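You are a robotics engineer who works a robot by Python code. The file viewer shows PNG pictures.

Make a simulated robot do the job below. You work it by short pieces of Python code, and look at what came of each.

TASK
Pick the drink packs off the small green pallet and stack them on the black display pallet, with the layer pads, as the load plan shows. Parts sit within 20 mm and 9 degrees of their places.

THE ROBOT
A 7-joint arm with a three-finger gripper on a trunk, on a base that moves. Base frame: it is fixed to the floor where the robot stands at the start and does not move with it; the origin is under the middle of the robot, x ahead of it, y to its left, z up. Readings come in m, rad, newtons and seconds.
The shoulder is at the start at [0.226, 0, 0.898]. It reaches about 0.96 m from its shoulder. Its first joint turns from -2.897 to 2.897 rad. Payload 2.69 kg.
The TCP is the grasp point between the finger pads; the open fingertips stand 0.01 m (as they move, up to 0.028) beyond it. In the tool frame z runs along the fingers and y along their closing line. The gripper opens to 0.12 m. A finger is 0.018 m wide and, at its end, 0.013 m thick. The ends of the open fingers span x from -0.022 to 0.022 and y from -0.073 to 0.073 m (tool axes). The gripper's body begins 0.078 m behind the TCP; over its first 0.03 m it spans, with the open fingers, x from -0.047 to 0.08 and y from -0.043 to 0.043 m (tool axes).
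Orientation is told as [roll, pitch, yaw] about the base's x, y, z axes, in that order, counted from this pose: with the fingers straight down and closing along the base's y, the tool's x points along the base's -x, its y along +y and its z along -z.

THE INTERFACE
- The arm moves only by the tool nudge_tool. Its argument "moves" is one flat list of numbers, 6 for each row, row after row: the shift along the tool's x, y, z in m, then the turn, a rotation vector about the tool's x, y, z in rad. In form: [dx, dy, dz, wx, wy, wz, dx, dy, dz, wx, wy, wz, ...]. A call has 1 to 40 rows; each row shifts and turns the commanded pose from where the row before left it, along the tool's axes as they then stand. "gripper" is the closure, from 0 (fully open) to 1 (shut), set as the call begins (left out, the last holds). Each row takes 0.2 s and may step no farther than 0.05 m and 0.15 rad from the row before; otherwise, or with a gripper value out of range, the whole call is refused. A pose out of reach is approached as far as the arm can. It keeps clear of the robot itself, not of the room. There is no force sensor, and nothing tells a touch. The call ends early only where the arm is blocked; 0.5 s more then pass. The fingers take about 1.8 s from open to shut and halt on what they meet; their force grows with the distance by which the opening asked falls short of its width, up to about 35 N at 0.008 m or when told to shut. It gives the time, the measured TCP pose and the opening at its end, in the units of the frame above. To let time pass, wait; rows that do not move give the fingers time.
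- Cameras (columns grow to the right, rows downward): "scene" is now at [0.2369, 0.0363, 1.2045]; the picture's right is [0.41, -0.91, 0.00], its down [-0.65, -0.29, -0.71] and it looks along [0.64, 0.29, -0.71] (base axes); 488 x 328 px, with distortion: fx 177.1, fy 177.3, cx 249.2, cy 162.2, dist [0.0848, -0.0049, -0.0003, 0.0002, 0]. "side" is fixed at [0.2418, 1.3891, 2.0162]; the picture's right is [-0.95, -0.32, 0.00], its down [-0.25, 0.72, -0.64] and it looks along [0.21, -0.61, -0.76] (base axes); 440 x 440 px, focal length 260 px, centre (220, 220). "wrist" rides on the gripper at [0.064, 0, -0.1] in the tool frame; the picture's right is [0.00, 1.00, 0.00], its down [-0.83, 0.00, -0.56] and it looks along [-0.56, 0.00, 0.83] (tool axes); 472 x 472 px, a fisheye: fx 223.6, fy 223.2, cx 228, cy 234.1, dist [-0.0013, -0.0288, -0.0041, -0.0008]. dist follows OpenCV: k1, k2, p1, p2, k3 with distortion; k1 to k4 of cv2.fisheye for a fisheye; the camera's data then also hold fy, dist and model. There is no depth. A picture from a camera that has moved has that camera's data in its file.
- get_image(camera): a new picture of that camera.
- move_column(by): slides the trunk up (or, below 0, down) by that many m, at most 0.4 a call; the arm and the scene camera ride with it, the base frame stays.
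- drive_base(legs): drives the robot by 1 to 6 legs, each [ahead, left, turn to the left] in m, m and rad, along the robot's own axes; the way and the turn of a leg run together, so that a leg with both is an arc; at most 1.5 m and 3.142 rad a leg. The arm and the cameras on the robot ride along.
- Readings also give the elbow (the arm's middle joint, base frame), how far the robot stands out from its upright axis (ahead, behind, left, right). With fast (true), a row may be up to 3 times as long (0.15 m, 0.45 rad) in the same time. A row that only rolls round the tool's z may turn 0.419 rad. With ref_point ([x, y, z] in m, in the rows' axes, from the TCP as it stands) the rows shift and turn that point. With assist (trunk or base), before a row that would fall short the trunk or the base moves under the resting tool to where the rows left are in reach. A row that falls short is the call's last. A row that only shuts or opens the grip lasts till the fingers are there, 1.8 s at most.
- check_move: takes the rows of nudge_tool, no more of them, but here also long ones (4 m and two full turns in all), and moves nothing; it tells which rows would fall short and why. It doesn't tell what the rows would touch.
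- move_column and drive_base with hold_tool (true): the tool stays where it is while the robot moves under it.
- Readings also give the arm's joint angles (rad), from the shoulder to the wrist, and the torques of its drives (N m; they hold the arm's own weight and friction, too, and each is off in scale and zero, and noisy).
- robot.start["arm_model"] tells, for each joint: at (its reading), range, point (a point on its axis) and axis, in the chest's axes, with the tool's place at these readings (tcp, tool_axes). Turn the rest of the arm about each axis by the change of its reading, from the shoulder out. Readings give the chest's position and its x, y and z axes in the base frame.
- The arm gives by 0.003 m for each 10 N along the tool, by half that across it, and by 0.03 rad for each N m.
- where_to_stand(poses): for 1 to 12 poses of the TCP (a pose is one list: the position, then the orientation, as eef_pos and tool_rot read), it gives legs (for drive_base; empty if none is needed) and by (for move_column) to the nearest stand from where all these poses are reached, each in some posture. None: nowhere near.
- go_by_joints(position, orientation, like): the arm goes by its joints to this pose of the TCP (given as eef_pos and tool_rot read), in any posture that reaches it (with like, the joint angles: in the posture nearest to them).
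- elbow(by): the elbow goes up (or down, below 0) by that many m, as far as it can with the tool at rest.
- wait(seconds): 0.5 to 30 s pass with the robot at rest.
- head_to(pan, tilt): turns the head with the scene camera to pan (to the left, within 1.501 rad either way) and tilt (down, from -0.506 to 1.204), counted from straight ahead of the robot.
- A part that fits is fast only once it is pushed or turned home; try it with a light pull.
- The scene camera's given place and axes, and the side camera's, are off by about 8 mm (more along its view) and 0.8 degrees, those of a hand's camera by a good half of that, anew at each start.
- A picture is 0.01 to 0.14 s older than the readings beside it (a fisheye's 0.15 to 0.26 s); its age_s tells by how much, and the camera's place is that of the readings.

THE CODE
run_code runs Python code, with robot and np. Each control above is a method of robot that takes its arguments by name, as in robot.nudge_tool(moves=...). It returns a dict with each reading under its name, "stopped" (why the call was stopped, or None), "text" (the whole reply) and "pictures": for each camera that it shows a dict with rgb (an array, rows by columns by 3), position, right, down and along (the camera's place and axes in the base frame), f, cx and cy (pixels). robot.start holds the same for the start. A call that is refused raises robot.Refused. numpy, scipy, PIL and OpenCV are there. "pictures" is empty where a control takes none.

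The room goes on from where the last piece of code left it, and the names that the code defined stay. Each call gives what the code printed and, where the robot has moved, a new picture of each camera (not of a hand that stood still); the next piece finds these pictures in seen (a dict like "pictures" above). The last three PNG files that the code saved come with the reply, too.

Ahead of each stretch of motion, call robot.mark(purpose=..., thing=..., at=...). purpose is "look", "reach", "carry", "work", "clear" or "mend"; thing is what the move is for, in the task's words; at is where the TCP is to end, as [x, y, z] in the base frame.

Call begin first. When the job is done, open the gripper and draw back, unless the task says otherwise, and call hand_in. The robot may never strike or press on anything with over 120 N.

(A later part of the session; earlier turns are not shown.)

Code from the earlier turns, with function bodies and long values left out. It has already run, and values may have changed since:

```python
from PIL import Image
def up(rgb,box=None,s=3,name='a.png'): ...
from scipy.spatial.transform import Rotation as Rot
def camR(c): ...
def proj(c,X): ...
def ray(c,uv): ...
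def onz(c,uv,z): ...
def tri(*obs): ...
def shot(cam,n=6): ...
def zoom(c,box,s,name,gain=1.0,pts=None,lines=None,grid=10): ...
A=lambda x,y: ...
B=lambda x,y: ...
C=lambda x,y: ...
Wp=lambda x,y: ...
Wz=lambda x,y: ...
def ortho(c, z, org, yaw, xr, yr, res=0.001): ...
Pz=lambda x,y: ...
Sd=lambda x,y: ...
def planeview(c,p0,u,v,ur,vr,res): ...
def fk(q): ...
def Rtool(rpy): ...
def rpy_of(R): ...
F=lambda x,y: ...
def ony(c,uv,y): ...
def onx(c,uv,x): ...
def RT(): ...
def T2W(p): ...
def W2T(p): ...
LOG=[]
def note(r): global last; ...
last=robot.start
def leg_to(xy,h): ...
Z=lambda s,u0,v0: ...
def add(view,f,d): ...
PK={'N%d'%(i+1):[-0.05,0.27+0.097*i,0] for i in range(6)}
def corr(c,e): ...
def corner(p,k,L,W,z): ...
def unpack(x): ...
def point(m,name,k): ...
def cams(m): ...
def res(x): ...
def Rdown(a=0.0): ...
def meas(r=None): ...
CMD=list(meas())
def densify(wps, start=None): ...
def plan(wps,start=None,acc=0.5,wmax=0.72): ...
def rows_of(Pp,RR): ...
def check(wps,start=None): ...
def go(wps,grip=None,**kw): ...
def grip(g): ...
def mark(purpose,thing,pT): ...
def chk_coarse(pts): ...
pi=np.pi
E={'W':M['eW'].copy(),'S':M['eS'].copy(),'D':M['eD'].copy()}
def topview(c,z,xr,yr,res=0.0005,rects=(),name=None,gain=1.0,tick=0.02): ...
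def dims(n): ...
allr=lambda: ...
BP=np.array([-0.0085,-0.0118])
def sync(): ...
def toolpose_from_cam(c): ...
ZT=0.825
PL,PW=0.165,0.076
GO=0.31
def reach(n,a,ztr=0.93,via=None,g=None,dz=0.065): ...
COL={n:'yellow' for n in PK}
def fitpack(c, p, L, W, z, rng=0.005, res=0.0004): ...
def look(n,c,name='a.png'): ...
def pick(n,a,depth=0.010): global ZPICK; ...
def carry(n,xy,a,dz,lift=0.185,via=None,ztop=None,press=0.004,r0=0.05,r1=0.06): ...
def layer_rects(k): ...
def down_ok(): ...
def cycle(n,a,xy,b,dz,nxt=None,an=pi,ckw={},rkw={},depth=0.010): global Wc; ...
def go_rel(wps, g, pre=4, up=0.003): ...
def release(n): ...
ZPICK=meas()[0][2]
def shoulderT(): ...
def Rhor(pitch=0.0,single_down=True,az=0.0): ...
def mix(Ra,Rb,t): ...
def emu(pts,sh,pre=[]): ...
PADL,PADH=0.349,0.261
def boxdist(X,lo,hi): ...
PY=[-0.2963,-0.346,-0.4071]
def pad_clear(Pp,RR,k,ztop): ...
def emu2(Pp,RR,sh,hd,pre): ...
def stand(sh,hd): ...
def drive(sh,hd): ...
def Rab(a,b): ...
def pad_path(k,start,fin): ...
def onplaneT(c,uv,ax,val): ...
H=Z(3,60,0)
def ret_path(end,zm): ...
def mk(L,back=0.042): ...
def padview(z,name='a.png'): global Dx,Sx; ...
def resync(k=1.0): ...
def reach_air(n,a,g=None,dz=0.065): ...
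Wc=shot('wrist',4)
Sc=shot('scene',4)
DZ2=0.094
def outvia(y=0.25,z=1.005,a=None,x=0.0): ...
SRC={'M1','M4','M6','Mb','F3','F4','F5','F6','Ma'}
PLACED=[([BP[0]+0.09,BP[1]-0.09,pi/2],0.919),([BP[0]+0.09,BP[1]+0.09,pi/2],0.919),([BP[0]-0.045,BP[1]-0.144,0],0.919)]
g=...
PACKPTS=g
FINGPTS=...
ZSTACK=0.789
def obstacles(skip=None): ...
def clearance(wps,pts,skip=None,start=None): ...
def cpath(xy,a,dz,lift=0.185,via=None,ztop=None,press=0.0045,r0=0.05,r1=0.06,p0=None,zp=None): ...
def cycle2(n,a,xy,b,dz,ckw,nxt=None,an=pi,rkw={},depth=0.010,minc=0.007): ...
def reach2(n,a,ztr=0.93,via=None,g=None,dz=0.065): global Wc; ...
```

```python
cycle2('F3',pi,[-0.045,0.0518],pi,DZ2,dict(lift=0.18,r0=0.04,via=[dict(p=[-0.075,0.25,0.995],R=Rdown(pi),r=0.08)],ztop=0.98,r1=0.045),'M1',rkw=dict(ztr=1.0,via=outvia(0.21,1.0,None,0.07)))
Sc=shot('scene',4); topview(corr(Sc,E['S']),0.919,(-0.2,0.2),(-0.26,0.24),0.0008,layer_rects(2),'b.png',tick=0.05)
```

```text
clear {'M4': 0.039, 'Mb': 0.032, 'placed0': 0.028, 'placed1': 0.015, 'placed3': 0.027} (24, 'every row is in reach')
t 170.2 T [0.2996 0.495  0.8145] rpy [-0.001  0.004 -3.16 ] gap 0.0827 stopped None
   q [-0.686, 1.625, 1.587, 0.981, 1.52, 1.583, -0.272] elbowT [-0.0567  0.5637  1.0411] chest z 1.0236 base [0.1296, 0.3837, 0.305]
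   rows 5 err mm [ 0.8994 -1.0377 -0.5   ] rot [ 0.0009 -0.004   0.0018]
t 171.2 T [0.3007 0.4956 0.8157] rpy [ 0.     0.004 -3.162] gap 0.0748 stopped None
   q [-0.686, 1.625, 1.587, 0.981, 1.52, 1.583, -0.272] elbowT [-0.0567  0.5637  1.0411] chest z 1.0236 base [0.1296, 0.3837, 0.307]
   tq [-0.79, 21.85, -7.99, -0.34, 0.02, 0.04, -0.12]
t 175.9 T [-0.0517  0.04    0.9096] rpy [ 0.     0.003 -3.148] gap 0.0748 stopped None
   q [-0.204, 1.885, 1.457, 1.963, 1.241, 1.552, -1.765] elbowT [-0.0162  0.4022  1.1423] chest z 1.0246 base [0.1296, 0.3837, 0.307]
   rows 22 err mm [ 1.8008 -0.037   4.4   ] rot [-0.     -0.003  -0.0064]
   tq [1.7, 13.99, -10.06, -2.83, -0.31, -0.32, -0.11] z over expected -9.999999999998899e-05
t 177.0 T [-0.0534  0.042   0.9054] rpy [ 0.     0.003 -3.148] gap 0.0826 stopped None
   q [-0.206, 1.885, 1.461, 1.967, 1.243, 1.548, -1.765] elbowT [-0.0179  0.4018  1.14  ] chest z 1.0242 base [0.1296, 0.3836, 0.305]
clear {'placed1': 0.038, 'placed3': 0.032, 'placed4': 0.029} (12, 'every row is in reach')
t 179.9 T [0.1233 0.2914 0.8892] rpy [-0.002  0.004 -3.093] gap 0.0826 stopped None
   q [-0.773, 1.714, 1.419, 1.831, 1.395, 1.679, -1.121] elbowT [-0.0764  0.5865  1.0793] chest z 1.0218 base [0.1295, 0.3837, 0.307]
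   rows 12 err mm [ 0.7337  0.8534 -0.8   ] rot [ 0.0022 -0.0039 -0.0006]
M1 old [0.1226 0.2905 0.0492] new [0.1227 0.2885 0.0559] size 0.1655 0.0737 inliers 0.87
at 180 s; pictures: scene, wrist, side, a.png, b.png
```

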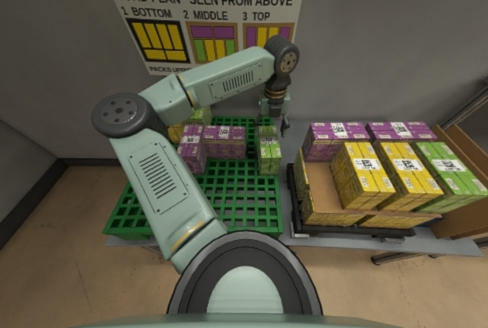

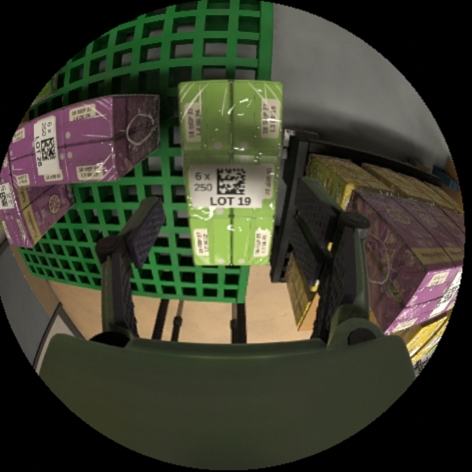

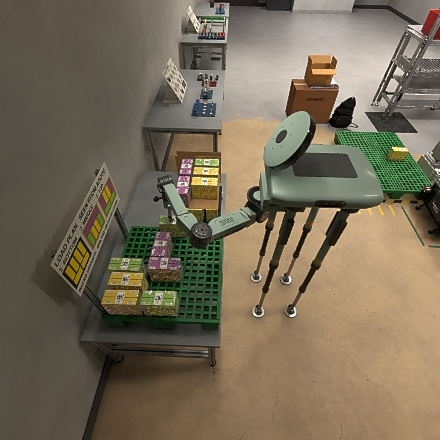

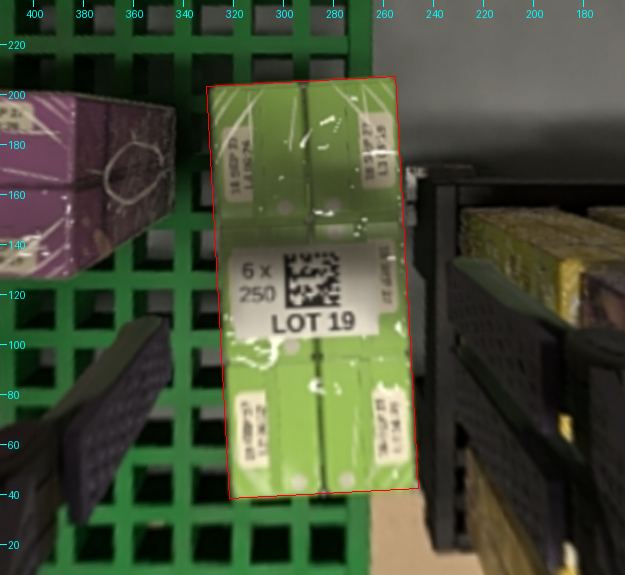

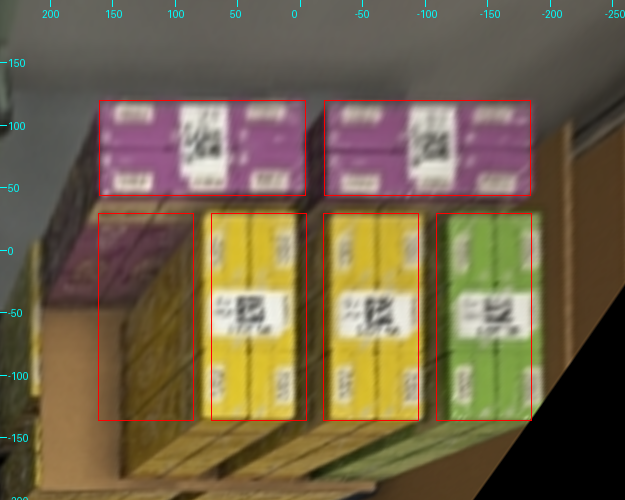

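```python
cycle2('M1',pi,[-0.045,0.1455],pi,DZ2,dict(lift=0.13,r0=0.10,via=[dict(p=[-0.062,0.255,0.975],R=Rdown(pi),r=0.07)],ztop=0.965,r1=0.035))
```

```text
clear {'placed1': 0.015, 'placed4': 0.02} (14, 'every row is in reach')
t 181.3 T [0.1237 0.2888 0.8149] rpy [-0.002  0.002 -3.087] gap 0.0826 stopped None
   q [-0.775, 1.628, 1.545, 1.866, 1.51, 1.58, -1.147] elbowT [-0.0735  0.589   1.0467] chest z 1.0218 base [0.1296, 0.3837, 0.305]
   rows 5 err mm [ 1.3132  0.8196 -0.1   ] rot [ 0.0021 -0.0019 -0.0013]
t 182.3 T [0.1236 0.2889 0.815 ] rpy [-0.002  0.002 -3.087] gap 0.0748 stopped None
   q [-0.775, 1.628, 1.532, 1.866, 1.508, 1.592, -1.145] elbowT [-0.0749  0.5888  1.0422] chest z 1.019 base [0.1296, 0.3837, 0.305]
   tq [0.09, 15.8, -10.86, -0.59, -0.07, 0.08, -0.14]
t 185.2 T [-0.0534  0.1326  0.9076] rpy [-0.003  0.004 -3.144] gap 0.0748 stopped None
   q [-0.496, 1.901, 1.377, 2.164, 1.194, 1.543, -1.691] elbowT [-0.0417  0.4951  1.1419] chest z 1.0181 base [0.1295, 0.3837, 0.307]
   rows 13 err mm [ 0.1018 -1.0973  3.1   ] rot [ 0.003  -0.004  -0.0024]
   tq [0.09, 11.72, -9.75, -3.75, 0.04, -0.43, -0.05] z over expected -0.0013999999999999568
t 186.5 T [-0.0529  0.1348  0.9049] rpy [-0.004  0.004 -3.146] gap 0.0822 stopped None
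   q [-0.497, 1.899, 1.381, 2.169, 1.197, 1.539, -1.689] elbowT [-0.0443  0.4958  1.1408] chest z 1.0176 base [0.1296, 0.3836, 0.305]
at 187 s; pictures: scene, wrist, side
```

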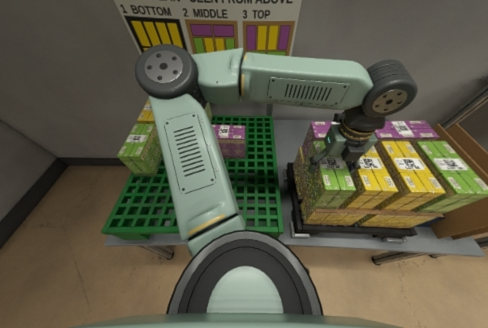

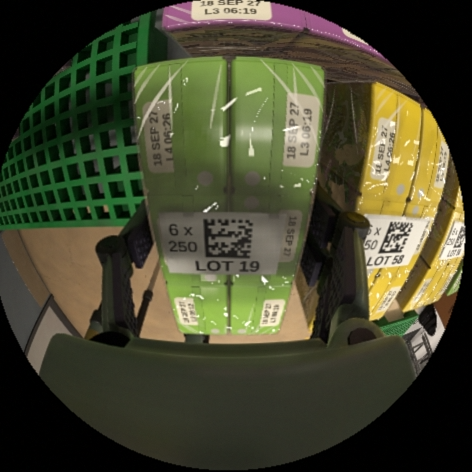

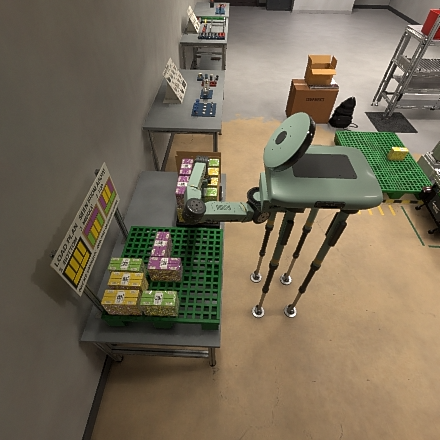

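```python
p0=CMD[0].copy()
w=[dict(p=p0+[0,0,0.11])]
mark('clear','green drink pack',w[-1]['p']); go(w)
Wl=shot('wrist',4); c=corr(Wl,E['W'])
for (p,z) in PLACED:
    L,W=(PW,PL) if abs(np.sin(p[2]))>0.5 else (PL,PW); q=[p[0],p[1],0]
    for rng in(0.008,0.005): q,l,w_,ok=fitpack(c,q,L,W,0.918,rng)
    print(q-np.r_[BP,0],round(l,4),round(w_,4),round(ok,2))
topview(c,0.918,(-0.2,0.2),(-0.26,0.24),0.0008,layer_rects(2),'b.png',tick=0.05)
HDP=0.3
mark('reach','layer pad',[0.031,PY[1],0.826])
drive([-0.61,-0.35],HDP); resync(0.8)
w=[dict(p=[0.005,PY[1]-0.012,0.955],R=Rdown(pi),r=0.05),dict(p=[0.031,PY[1]-0.001,0.895])]
c=check(w); print(c,clearance(w,FINGPTS))
if 'every' in c[1]:
    go(w,grip=0.72)
    Wp1=shot('wrist',4)
    topview(corr(Wp1,E['W']),0.823,(-0.2,0.24),(-0.48,-0.22),0.0004,[([0.031,y,0],PADL,0.004) for y in PY[1:]],'a.png',gain=1.3)
```

```text
t 188.0 T [-0.0546  0.1351  1.0161] rpy [-0.003  0.004 -3.144] gap 0.0829 stopped None
   q [-0.501, 2.014, 1.173, 2.012, 1.002, 1.707, -1.635] elbowT [-0.0589  0.49    1.1854] chest z 1.0176 base [0.1296, 0.3837, 0.305]
   rows 5 err mm [-1.1223  1.3749 -1.4   ] rot [ 0.003  -0.004  -0.0024]
[ 0.0909 -0.0951 -0.0092] 0.075 0.165 0.66
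[0.0931 0.0887 0.0074] 0.0781 0.1659 0.65
[-0.0452 -0.1482  0.0106] 0.1651 0.0737 0.71
[-0.0453 -0.0521 -0.0083] 0.1649 0.0738 0.88
[-0.0451  0.0506 -0.0068] 0.1653 0.0732 0.89
[-0.0453  0.1454 -0.0097] 0.1649 0.0704 0.76
t 194.0 T [-0.2568 -0.4832  1.0151] rpy [-0.002  0.002 -2.849] gap 0.0822 stopped None
   q [-0.501, 2.014, 1.175, 2.011, 1.002, 1.707, -1.634] elbowT [-0.365  -0.1471  1.1827] chest z 1.0174 base [0.1258, -0.4323, 0.592]
   after drive err mm [-1.7158  2.7886 -2.4   ] rot [ 0.0025 -0.0013  0.0056] shoulder [-0.611  -0.351   1.0174]
(10, 'every row is in reach') {}
t 196.6 T [ 0.0321 -0.3448  0.8949] rpy [-0.007  0.    -3.138] gap 0.0334 stopped None
   q [-0.258, 1.754, 1.538, 1.08, 1.428, 1.688, -0.541] elbowT [-0.2905 -0.1911  1.0846] chest z 1.0182 base [0.1257, -0.432, 0.592]
   rows 10 err mm [ 1.1407  2.2019 -0.1   ] rot [0.007  0.     0.0036]
at 197 s; pictures: scene, wrist, side, b.png, a.png
```

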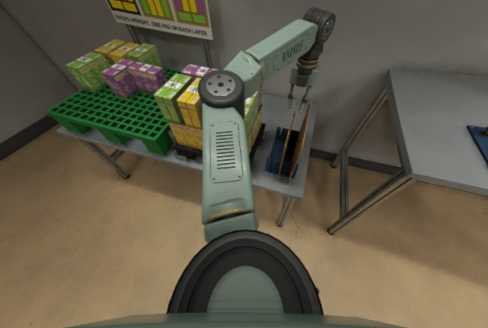

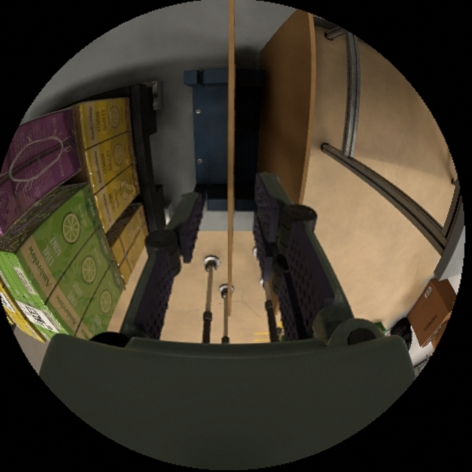

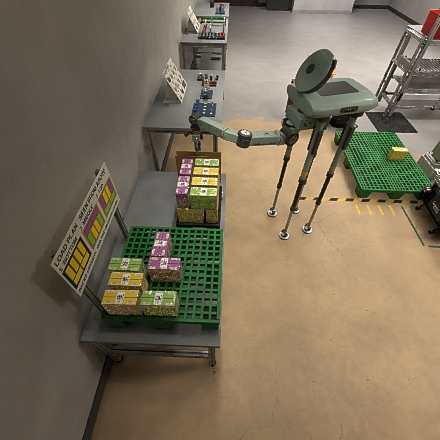

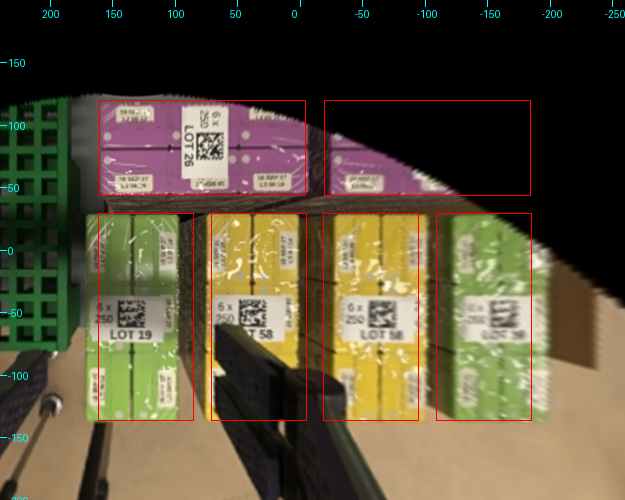

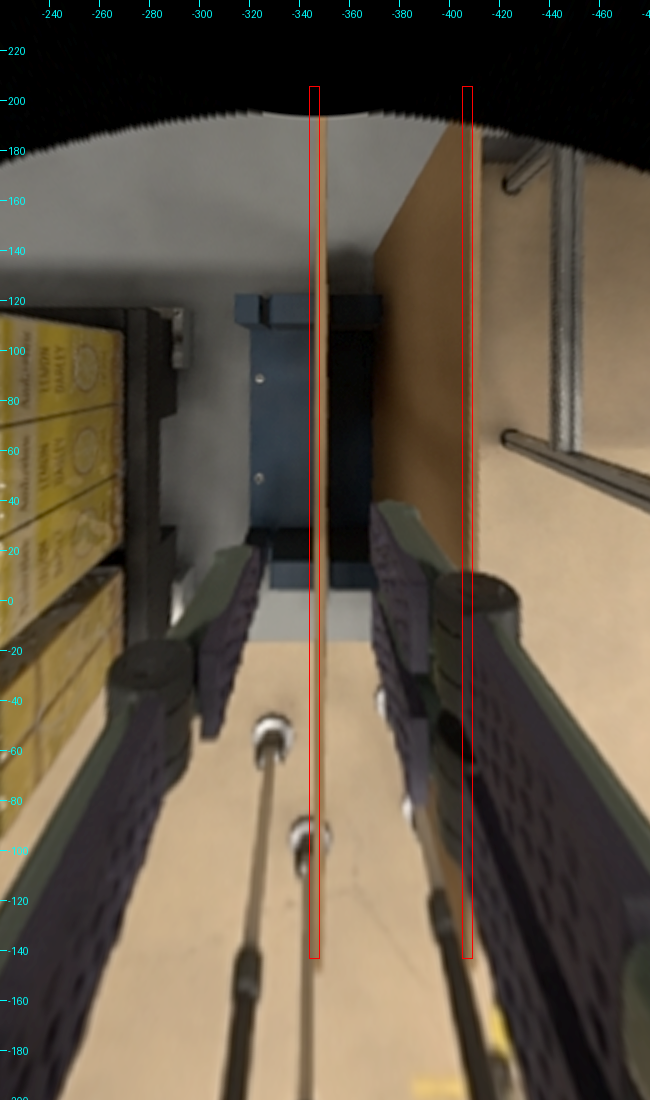

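```python
CMD[0]=CMD[0]+[0.0007,0.0012,0]; CMD[1]=Rot.from_rotvec([0.002,0,0.002]).as_matrix()@CMD[1]
go([dict(p=[0.030,-0.3485,0.826],R=Rdown(pi-0.003),v=0.12)])
grip(1.0)
assert 0.002<last['finger_gap']<0.006
fin=np.array([-0.137,-0.0126,0.922])
w=pad_path(1,CMD[0],fin); Pp,RR=plan(w); cl=pad_clear(Pp,RR,1,0.92).min(0); print(cl)
c=check(w+[dict(p=fin),dict(p=fin+[-0.048,0,0])]); print(c)
if 'every' in c[1] and cl.min()>0.02:
    mark('carry','layer pad',fin); go(w)
    Wp3=shot('wrist',4); Sp3=shot('scene',4); Dp3=shot('side',4)
    zoom(Wp3,(60,0,400,360),3,'a.png',1.3,grid=20)
    ims=[topview(corr(c,E[k]),meas()[0][2],(-0.2,0.2),(-0.26,0.24),0.0008,[([BP[0],BP[1],0],PADH,PADL)],tick=0.05) for c,k in((Sp3,'S'),(Dp3,'D'))]
    Image.fromarray(np.hstack([np.array(i) for i in ims])).save('b.png')
```

```text
t 197.8 T [ 0.0302 -0.3471  0.8258] rpy [ 0.004  0.003 -3.148] gap 0.0334 stopped None
   q [-0.284, 1.658, 1.573, 1.147, 1.487, 1.6, -0.56] elbowT [-0.2931 -0.1819  1.0467] chest z 1.0157 base [0.1257, -0.432, 0.592]
   rows 4 err mm [ 0.1668  1.3816 -0.2   ] rot [-0.004  -0.003  -0.0034]
t 198.7 T [ 0.0301 -0.3473  0.826 ] rpy [ 0.005  0.003 -3.147] gap 0.0039 stopped None
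   q [-0.284, 1.658, 1.573, 1.147, 1.487, 1.6, -0.562] elbowT [-0.2931 -0.1819  1.0467] chest z 1.0159 base [0.1257, -0.432, 0.592]
[0.037  0.1587 0.3099 0.0375]
(27, 'every row is in reach')
t 204.3 T [-0.1356 -0.011   0.9566] rpy [ 1.569  0.004 -1.579] gap 0.0039 stopped None
   q [-1.705, 0.993, 1.408, 2.093, 1.883, 0.403, -1.436] elbowT [-0.7071 -0.0598  0.8302] chest z 1.0227 base [0.1257, -0.432, 0.592]
   rows 26 err mm [ 1.3877  1.5842 -0.4   ] rot [ 0.004   0.0018 -0.0082]
at 204 s; pictures: scene, wrist, side, a.png, b.png
```

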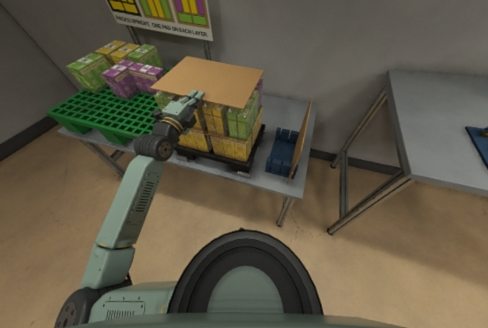

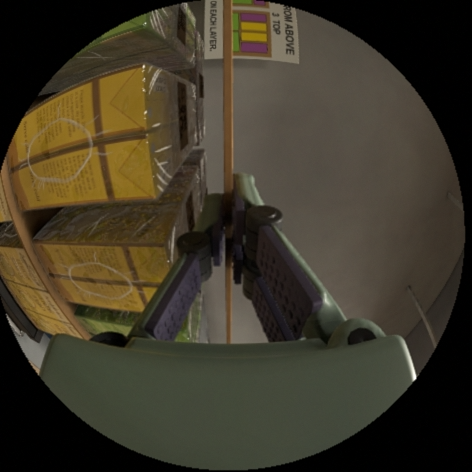

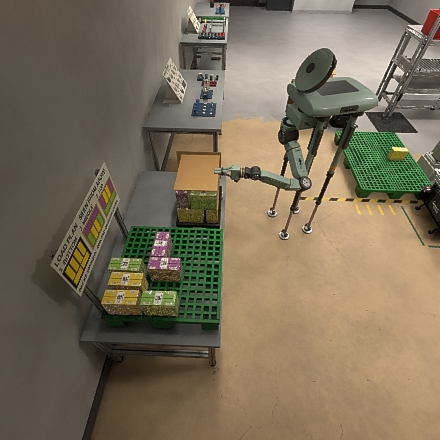

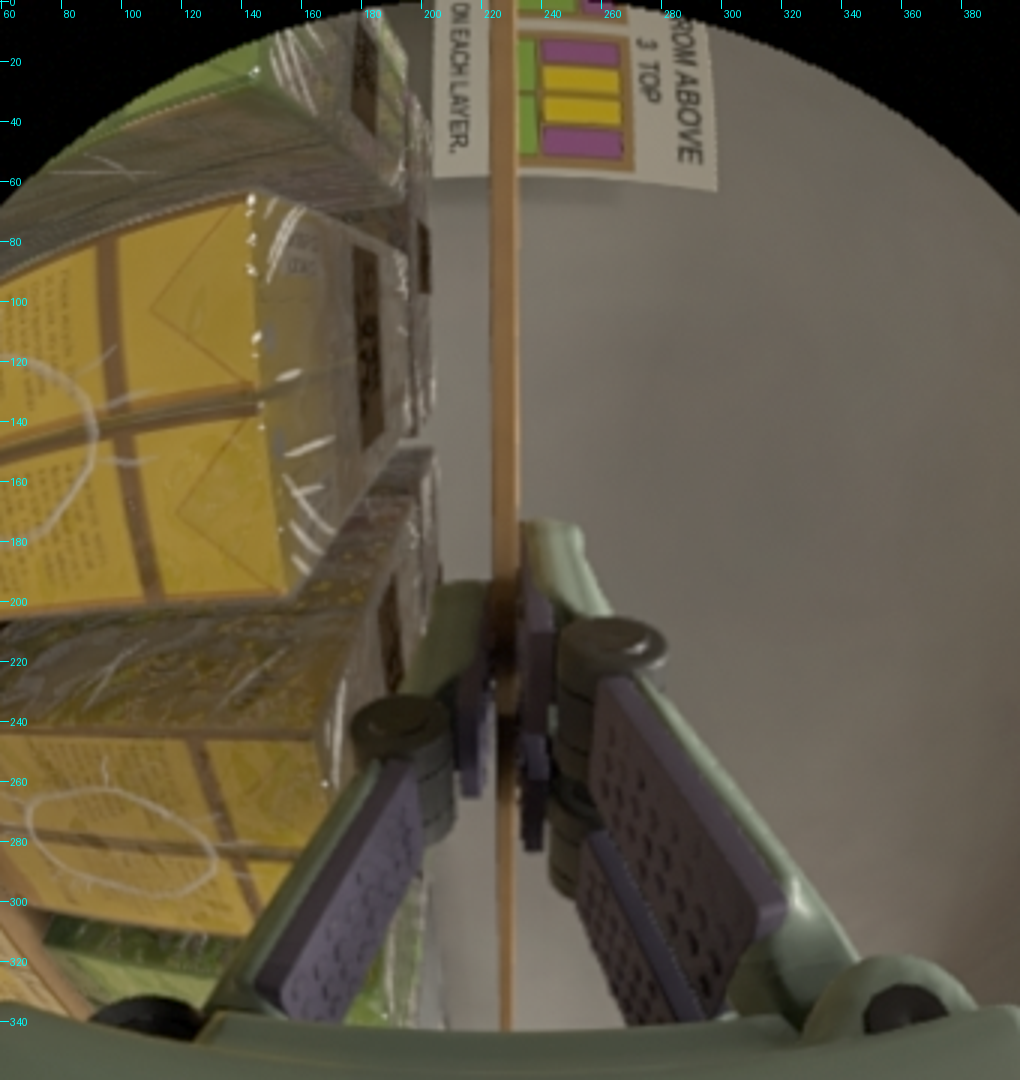

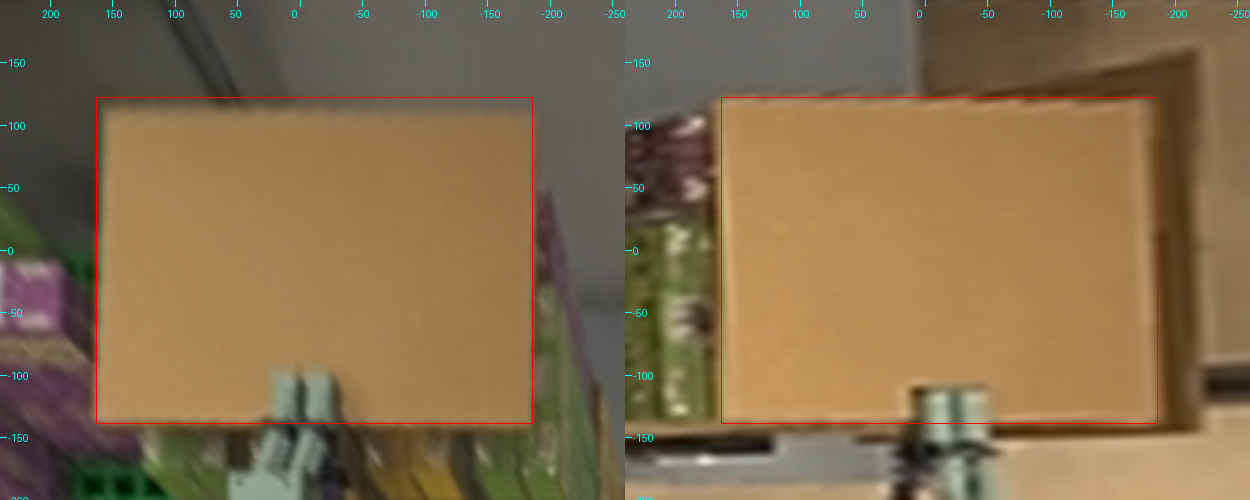

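```python
c=corr(Wp3,E['W'])
q=onplaneT(c,[H(290,594),H(5,617),H(322,738),H(30,732),H(248,190)],0,-0.136); print(q)
gy=q[:4,1].mean(); e=meas()[0]-CMD[0]; print('gap centre',gy,'tcp',meas()[0])
assert abs(gy+0.0126)<0.004
CMD[1]=Rot.from_rotvec([0.002,0,-0.004]).as_matrix()@CMD[1]
go([dict(p=[fin[0]-0.0005,gy-0.7*e[1],0.9225],R=Rab(90,90),v=0.06)])
print(last['joint torques'],LOG[-2]['joint torques'])
Wp4=shot('wrist',4); zoom(Wp4,(60,0,400,360),2.5,'a.png',1.3,grid=20)
p0=CMD[0].copy()
for L in ([([-0.185,-0.014,0.985],90,62),([-0.15,-0.05,1.03],70,30),([-0.2,-0.2,1.02],17,0)],
          [([-0.186,-0.014,0.975],90,80),([-0.13,-0.03,1.01],80,45),([-0.14,-0.1,1.03],50,15),([-0.2,-0.2,1.02],17,0)],
          [([-0.19,-0.014,0.93],90,62),([-0.19,-0.03,0.97],70,28),([-0.2,-0.2,1.01],17,0)]):
    print(check(mk(L,0.048)))
```

```text
[[-0.136   0.0048  0.9198]
 [-0.136   0.0042  0.8519]
 [-0.136  -0.0259  0.9208]
 [-0.136  -0.0256  0.8459]
 [-0.136   0.0738  0.919 ]]
gap centre -0.010625413114758476 tcp [-0.1356 -0.011   0.9566]
t 205.4 T [-0.1342 -0.0112  0.9261] rpy [ 1.58  -0.004 -1.567] gap 0.0039 stopped None
   q [-1.738, 0.97, 1.494, 2.073, 1.866, 0.332, -1.367] elbowT [-0.7141 -0.067   0.8199] chest z 1.0227 base [0.1258, -0.432, 0.592]
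   rows 4 err mm [3.2843 0.4959 3.6   ] rot [-0.004  -0.0092  0.0038]
[0.15, 10.92, -6.87, 3.88, -0.15, -0.31, -0.03] [0.61, 12.49, -10.88, 4.56, -0.13, -1.74, -0.08]
(19, 'every row is in reach')
(19, 'every row is in reach')
(19, 'every row is in reach')
at 205 s; pictures: scene, wrist, side, a.png
```

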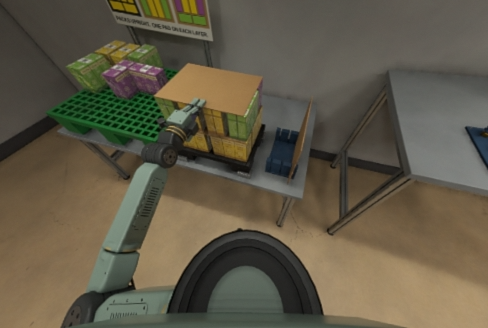

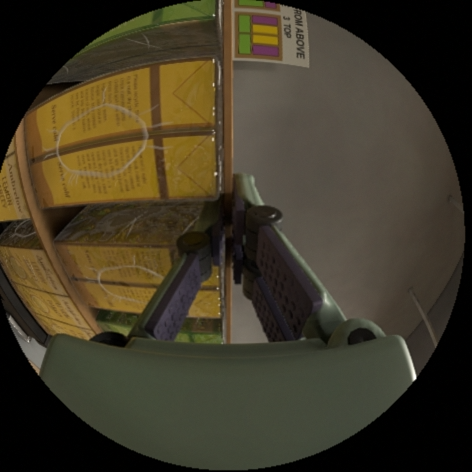

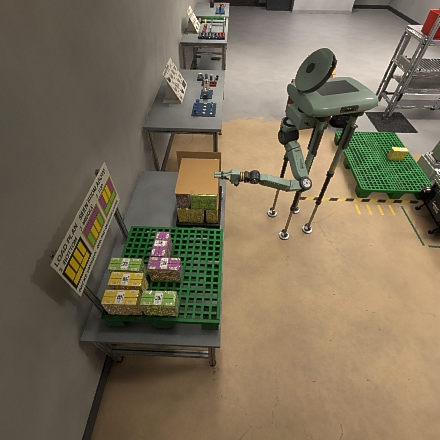

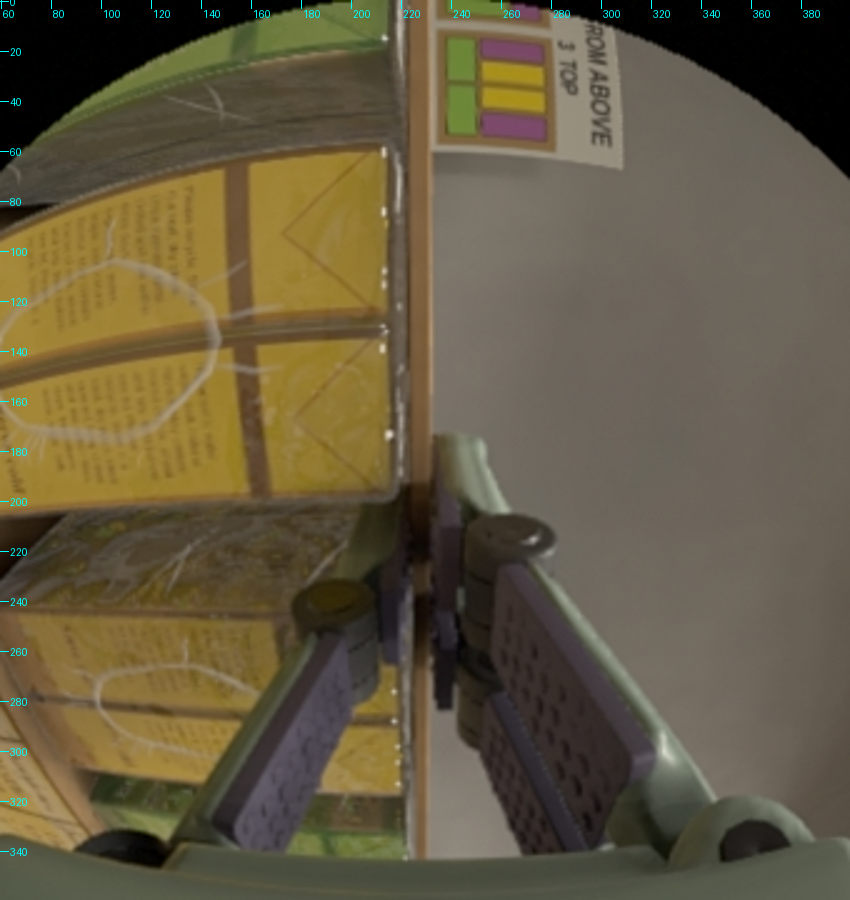

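```python
w=mk([([-0.185,-0.014,0.985],90,62),([-0.15,-0.05,1.03],70,30),([-0.2,-0.2,1.02],17,0)],0.048)
mark('clear','layer pad',w[-1]['p']); grip(0.75); go(w); padview(0.924)
ZSTACK=0.925; PLACED=[]
DZ3=0.228
job={'Mb':(pi/2,[0.047,-0.1425],pi),'F6':(pi,[0.047,-0.0475],pi),'M6':(pi,[-0.093,-0.096],pi/2),'F5':(pi,[0.047,0.0475],pi),'M4':(pi,[0.047,0.1425],pi),'F4':(pi,[-0.093,0.096],pi/2)}
for sh in [(-0.26,0.39),(-0.28,0.39),(-0.26,0.36),(-0.25,0.42)]:
    out=[]
    for n,(a,xy,b) in job.items():
        p=PK[n]; d=BP+xy
        pts=[([p[0],p[1],0.93],a),([p[0],p[1],0.815],a),([p[0],p[1],0.88],a),([(p[0]+d[0])/2,(p[1]+0.3)/2,1.02],(a+b)/2),([max(d[0],-0.05),0.28,1.09],b),([d[0],d[1],1.09],b),([d[0],d[1],1.04],b),([d[0],d[1],1.105],b)]
        out.append(emu2(np.array([q[0] for q in pts]),[Rdown(q[1]) for q in pts],list(sh)+[1.02],0,[]).replace('would fall short: ','')[:70])
    print(sh,out)
```

```text
t 206.2 T [-0.1357 -0.0098  0.9225] rpy [ 1.573 -0.004 -1.567] gap 0.0302 stopped None
   q [-1.74, 0.969, 1.496, 2.073, 1.871, 0.34, -1.372] elbowT [-0.7137 -0.0679  0.825 ] chest z 1.0225 base [0.1257, -0.432, 0.592]
t 210.5 T [-0.1998 -0.1992  1.0199] rpy [ 0.006  0.    -2.843] gap 0.0302 stopped None
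   q [-1.065, 1.95, 1.237, 1.822, 1.108, 1.77, -0.873] elbowT [-0.5094 -0.0336  1.1685] chest z 1.0222 base [0.1257, -0.432, 0.592]
   rows 19 err mm [ 0.2224  0.8433 -0.1   ] rot [-0.0057 -0.0018  0.0019]
(-0.26, 0.39) ['every row is in reach', 'every row is in reach', 'every row is in reach', 'every row is in reach', 'every row is in reach', 'every row is in reach']
(-0.28, 0.39) ['every row is in reach', 'every row is in reach', 'every row is in reach', 'every row is in reach', 'every row is in reach', 'every row is in reach']
(-0.26, 0.36) ['every row is in reach', 'every row is in reach', 'every row is in reach', 'every row is in reach', 'every row is in reach', 'every row is in reach']
(-0.25, 0.42) ['every row is in reach', 'every row is in reach', 'every row is in reach', 'every row is in reach', 'every row is in reach', 'every row is in reach']
at 210 s; pictures: scene, wrist, side, a.png
```

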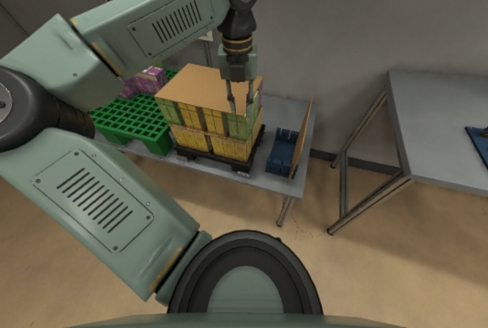

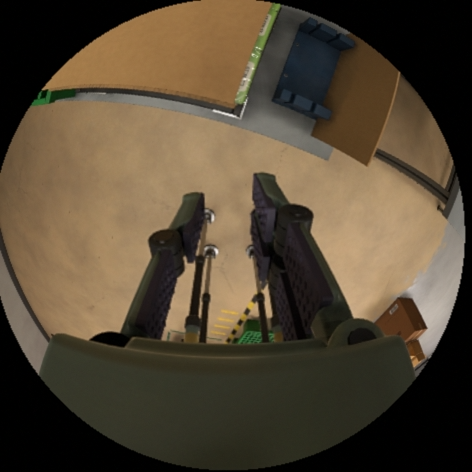

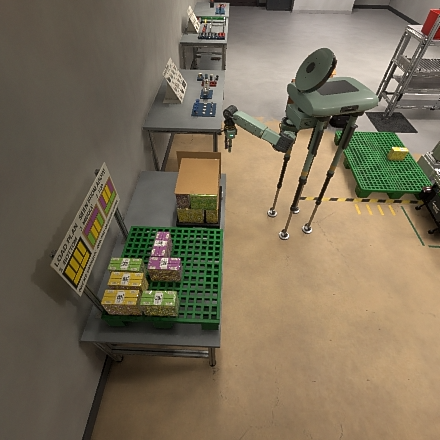

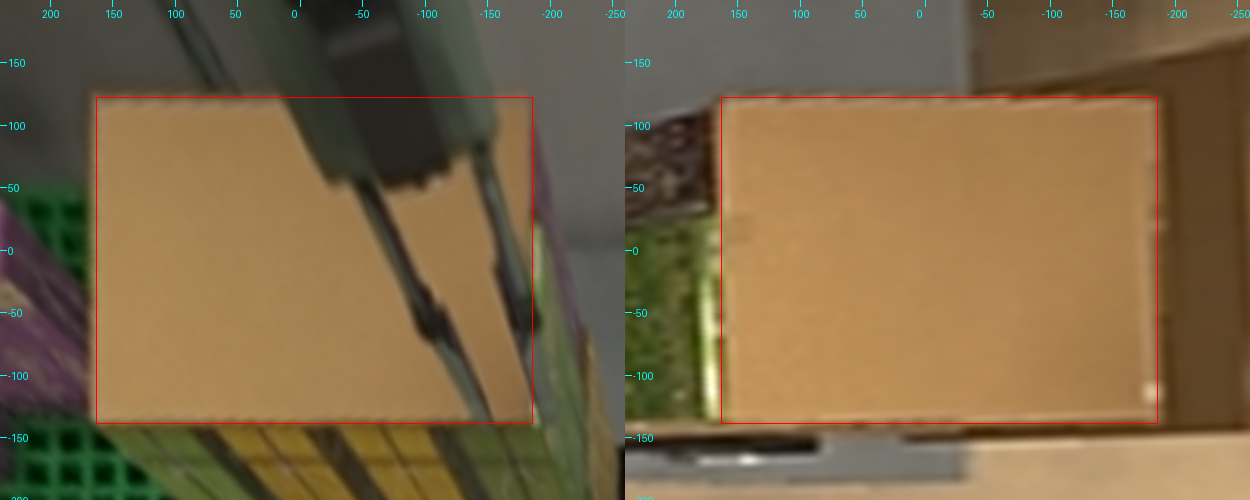

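```python
mark('reach','purple drink pack',[PK['Mb'][0],PK['Mb'][1],ZT-0.01])
drive([-0.27,0.39],0.0); resync(0.8)
reach_air('Mb',pi/2,g=GO)
Wc=shot('wrist',4); look('Mb',Wc); print(meas()[0]-CMD[0])
```

```text
t 216.9 T [0.1606 0.4234 1.0212] rpy [ 0.007  0.002 -3.127] gap 0.0302 stopped None
   q [-1.063, 1.951, 1.237, 1.822, 1.108, 1.77, -0.873] elbowT [-0.0915  0.6681  1.1666] chest z 1.0245 base [0.1998, 0.4346, 0.313]
   after drive err mm [-1.4393 -1.923   1.2   ] rot [-0.007  -0.0021 -0.0031] shoulder [-0.2767  0.3949  1.0245]
t 220.3 T [0.1621 0.4657 0.89  ] rpy [0.    0.001 1.572] gap 0.0827 stopped None
   q [-1.154, 1.74, 1.419, 1.97, 1.356, 1.641, 0.744] elbowT [-0.1075  0.708   1.0901] chest z 1.0259 base [0.1999, 0.4347, 0.313]
   rows 15 err mm [-0.6481  0.0768  0.    ] rot [-0.001  -0.     -0.0049]
Mb old [0.1627 0.4656 0.0061] new [ 0.1625  0.4679 -0.0241] size 0.0754 0.1616 inliers 0.85
[-0.0006  0.0001  0.    ]
at 220 s; pictures: scene, wrist, side, a.png
```

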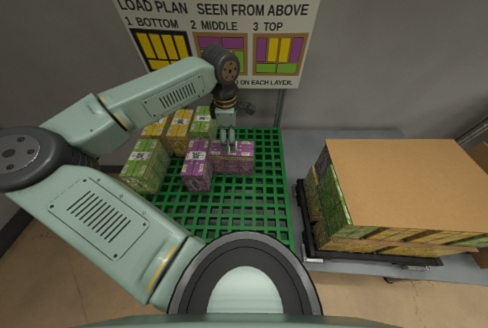

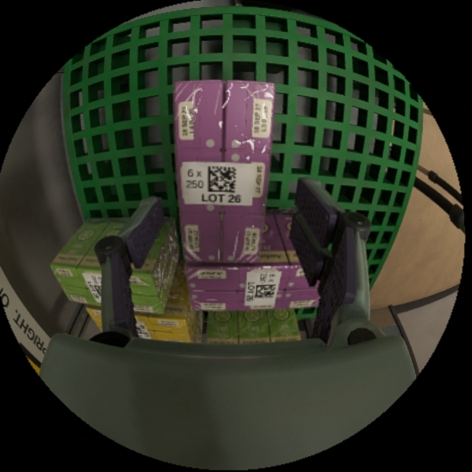

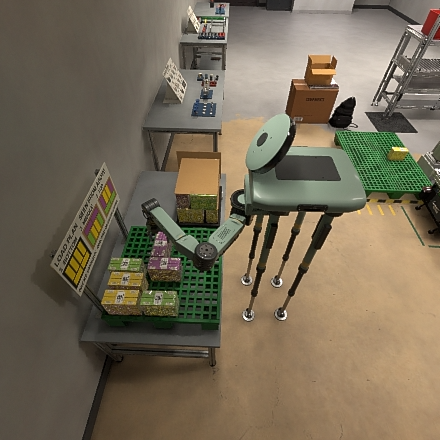

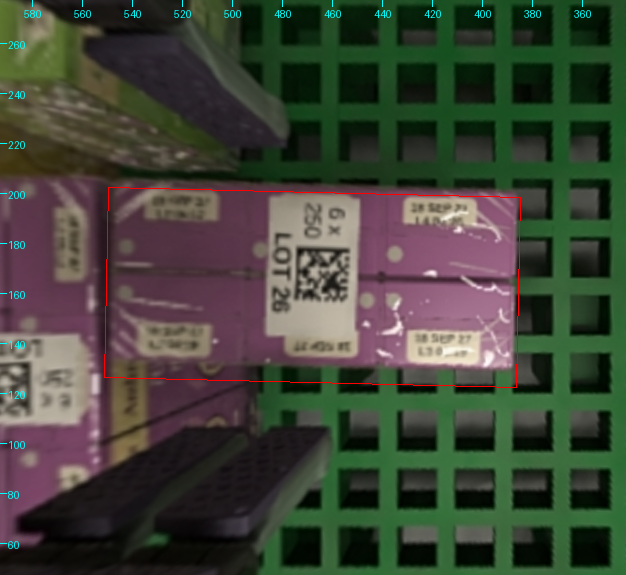

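```python
PK['Mb']=[0.1675,0.468,-0.028]; look('Mb',Wc,'b.png')
assert abs(PK['Mb'][0]-0.1675)<0.002
PK['Mb'][0]+=0.0003
cycle2('Mb',pi/2,[0.047,-0.1425],pi,DZ3,dict(lift=0.06,r0=0.03,via=[dict(p=[0.15,0.41,0.98],R=Rdown(pi/2+0.35),r=0.1),dict(p=[0.09,0.30,1.10],R=Rdown(0.8*pi),r=0.07)],ztop=1.09,r1=0.025,press=0.005),'F6',rkw=dict(ztr=1.0,via=[dict(p=[0.13,0.25,1.08],r=0.15)]))
```

```text
Mb old [ 0.1675  0.468  -0.028 ] new [ 0.1685  0.4677 -0.031 ] size 0.0711 0.1616 inliers 0.85
clear {'F4': 0.039, 'M4': 0.007} (23, 'every row is in reach')
t 221.8 T [0.1685 0.4689 0.8149] rpy [0.003 0.002 1.534] gap 0.0827 stopped None
   q [-1.145, 1.649, 1.56, 1.983, 1.492, 1.548, 0.784] elbowT [-0.1017  0.7106  1.055 ] chest z 1.0258 base [0.1999, 0.4347, 0.313]
   rows 5 err mm [-0.2864  1.2149 -0.1   ] rot [-0.0019  0.0031 -0.0058]
t 222.8 T [0.1684 0.4686 0.8151] rpy [0.004 0.002 1.534] gap 0.0746 stopped None
   q [-1.145, 1.651, 1.559, 1.983, 1.489, 1.552, 0.784] elbowT [-0.1017  0.7106  1.055 ] chest z 1.0259 base [0.1999, 0.4347, 0.313]
   tq [0.34, 15.15, -11.44, -2.02, 0.54, -0.57, -0.09]
t 227.7 T [ 0.0367 -0.1545  1.0415] rpy [ 0.003 -0.001 -3.143] gap 0.0746 stopped None
   q [0.586, 2.007, 1.593, 0.88, 1.213, 1.824, -1.492] elbowT [-0.0239  0.1886  1.1765] chest z 1.0238 base [0.1998, 0.4347, 0.313]
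   rows 22 err mm [-1.8315 -0.2385  3.4   ] rot [-0.003   0.001  -0.0014]
   tq [-1.42, 23.79, -8.12, -3.51, 0.16, 0.26, -0.08] z over expected -0.0016000000000000458
t 229.0 T [ 0.0362 -0.154   1.0418] rpy [ 0.001  0.001 -3.142] gap 0.0828 stopped None
   q [0.583, 2.005, 1.595, 0.885, 1.213, 1.822, -1.496] elbowT [-0.0224  0.1882  1.1725] chest z 1.0236 base [0.1999, 0.4347, 0.313]
clear {'placed0': 0.028} (26, 'every row is in reach')
t 234.5 T [0.3004 0.7825 0.8878] rpy [ 0.001 -0.003 -3.12 ] gap 0.0824 stopped None
   q [-0.911, 1.707, 1.529, 0.658, 1.518, 1.709, 0.237] elbowT [-0.0332  0.6553  1.0762] chest z 1.024 base [0.1999, 0.4347, 0.313]
   rows 26 err mm [ 0.6093 -0.2364 -2.2   ] rot [-0.0011  0.003  -0.007 ]
F6 old [0.2997 0.7827 0.0286] new [0.3019 0.783  0.0171] size 0.1603 0.0709 inliers 1.0
at 234 s; pictures: scene, wrist, side, b.png, a.png
```

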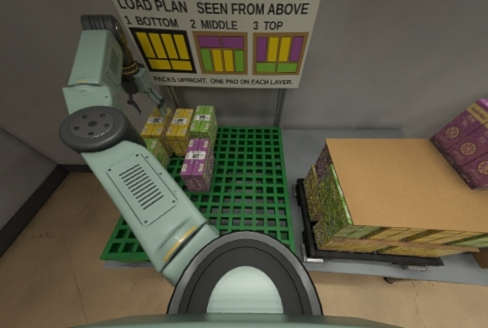

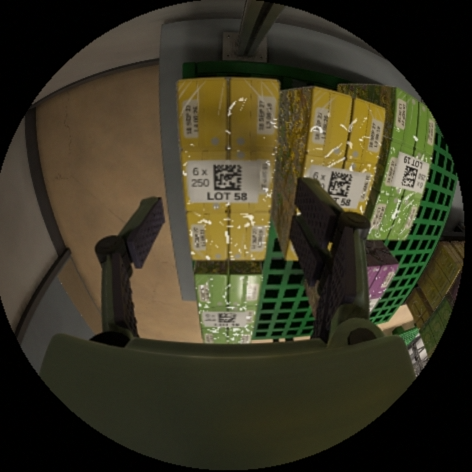

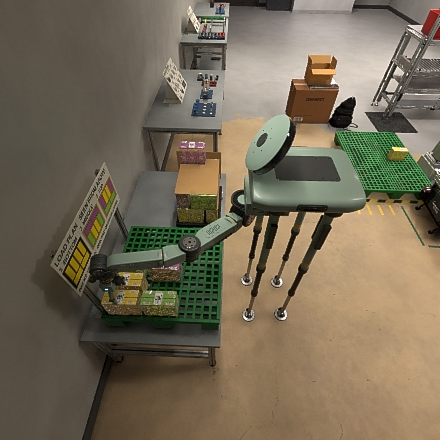

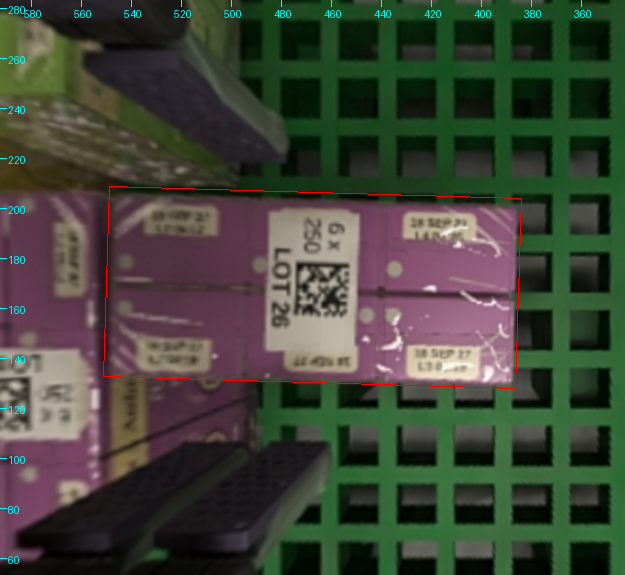

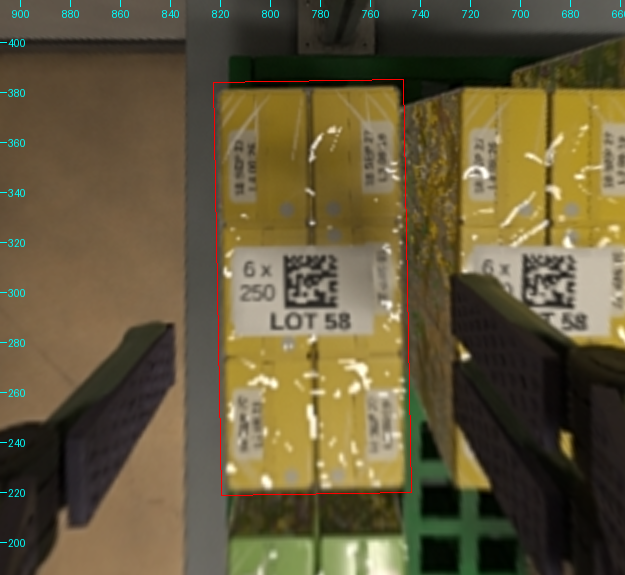

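```python
PK['F6'][0]=0.2997; DZ3=0.227
cycle2('F6',pi,[0.047,-0.047],pi,DZ3,dict(lift=0.165,r0=0.035,via=[dict(p=[0.10,0.32,1.10],R=Rdown(pi),r=0.12)],ztop=1.09,r1=0.025,press=0.0045),'M6',rkw=dict(ztr=1.0,via=[dict(p=[0.07,0.27,1.08],r=0.15)]))
```

```text
clear {'F5': 0.024, 'M6': 0.023, 'placed0': 0.022} (28, 'every row is in reach')
t 235.7 T [0.2998 0.7842 0.8144] rpy [ 0.001 -0.003 -3.13 ] gap 0.0824 stopped None
   q [-0.941, 1.609, 1.564, 0.721, 1.55, 1.607, 0.218] elbowT [-0.0382  0.6708  1.0378] chest z 1.0241 base [0.1999, 0.4348, 0.313]
   rows 5 err mm [ 0.1437  1.0478 -0.6   ] rot [-0.001   0.003  -0.0055]
t 236.7 T [0.3    0.7837 0.8144] rpy [ 0.001 -0.003 -3.13 ] gap 0.0749 stopped None
   q [-0.941, 1.609, 1.564, 0.723, 1.55, 1.607, 0.218] elbowT [-0.0382  0.6708  1.0378] chest z 1.024 base [0.1999, 0.4347, 0.313]
   tq [-0.38, 24.81, -7.46, 0.44, -0.05, -0.1, -0.15]
t 242.4 T [ 0.0373 -0.058   1.0422] rpy [ 0.002 -0.001 -3.142] gap 0.0749 stopped None
   q [0.227, 2.033, 1.447, 1.347, 1.138, 1.775, -1.637] elbowT [0.0294 0.2933 1.1886] chest z 1.0254 base [0.1999, 0.4347, 0.313]
   rows 27 err mm [-1.1793  0.7796  5.3   ] rot [-0.002   0.001  -0.0004]
   tq [1.02, 17.39, -9.63, -3.1, -0.55, 0.28, -0.01] z over expected 0.0007999999999999119
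t 243.5 T [ 0.0368 -0.0589  1.0389] rpy [ 0.003 -0.001 -3.142] gap 0.0826 stopped None
   q [0.223, 2.03, 1.45, 1.354, 1.138, 1.77, -1.639] elbowT [0.0303 0.2929 1.1872] chest z 1.025 base [0.1999, 0.4347, 0.313]
clear {'placed0': 0.027, 'placed1': 0.029} (23, 'every row is in reach')
t 248.6 T [0.1176 0.7836 0.8891] rpy [ 0.002 -0.001 -3.11 ] gap 0.0826 stopped None
   q [-1.546, 1.703, 1.449, 1.548, 1.436, 1.695, -0.037] elbowT [-0.24    0.7523  1.0762] chest z 1.0249 base [0.1999, 0.4347, 0.313]
   rows 23 err mm [-0.3054  1.0796 -0.9   ] rot [-0.002   0.0009  0.0007]
M6 old [0.1179 0.7826 0.0309] new [0.1172 0.781  0.0245] size 0.1656 0.0725 inliers 0.82
at 249 s; pictures: scene, wrist, side, a.png
```

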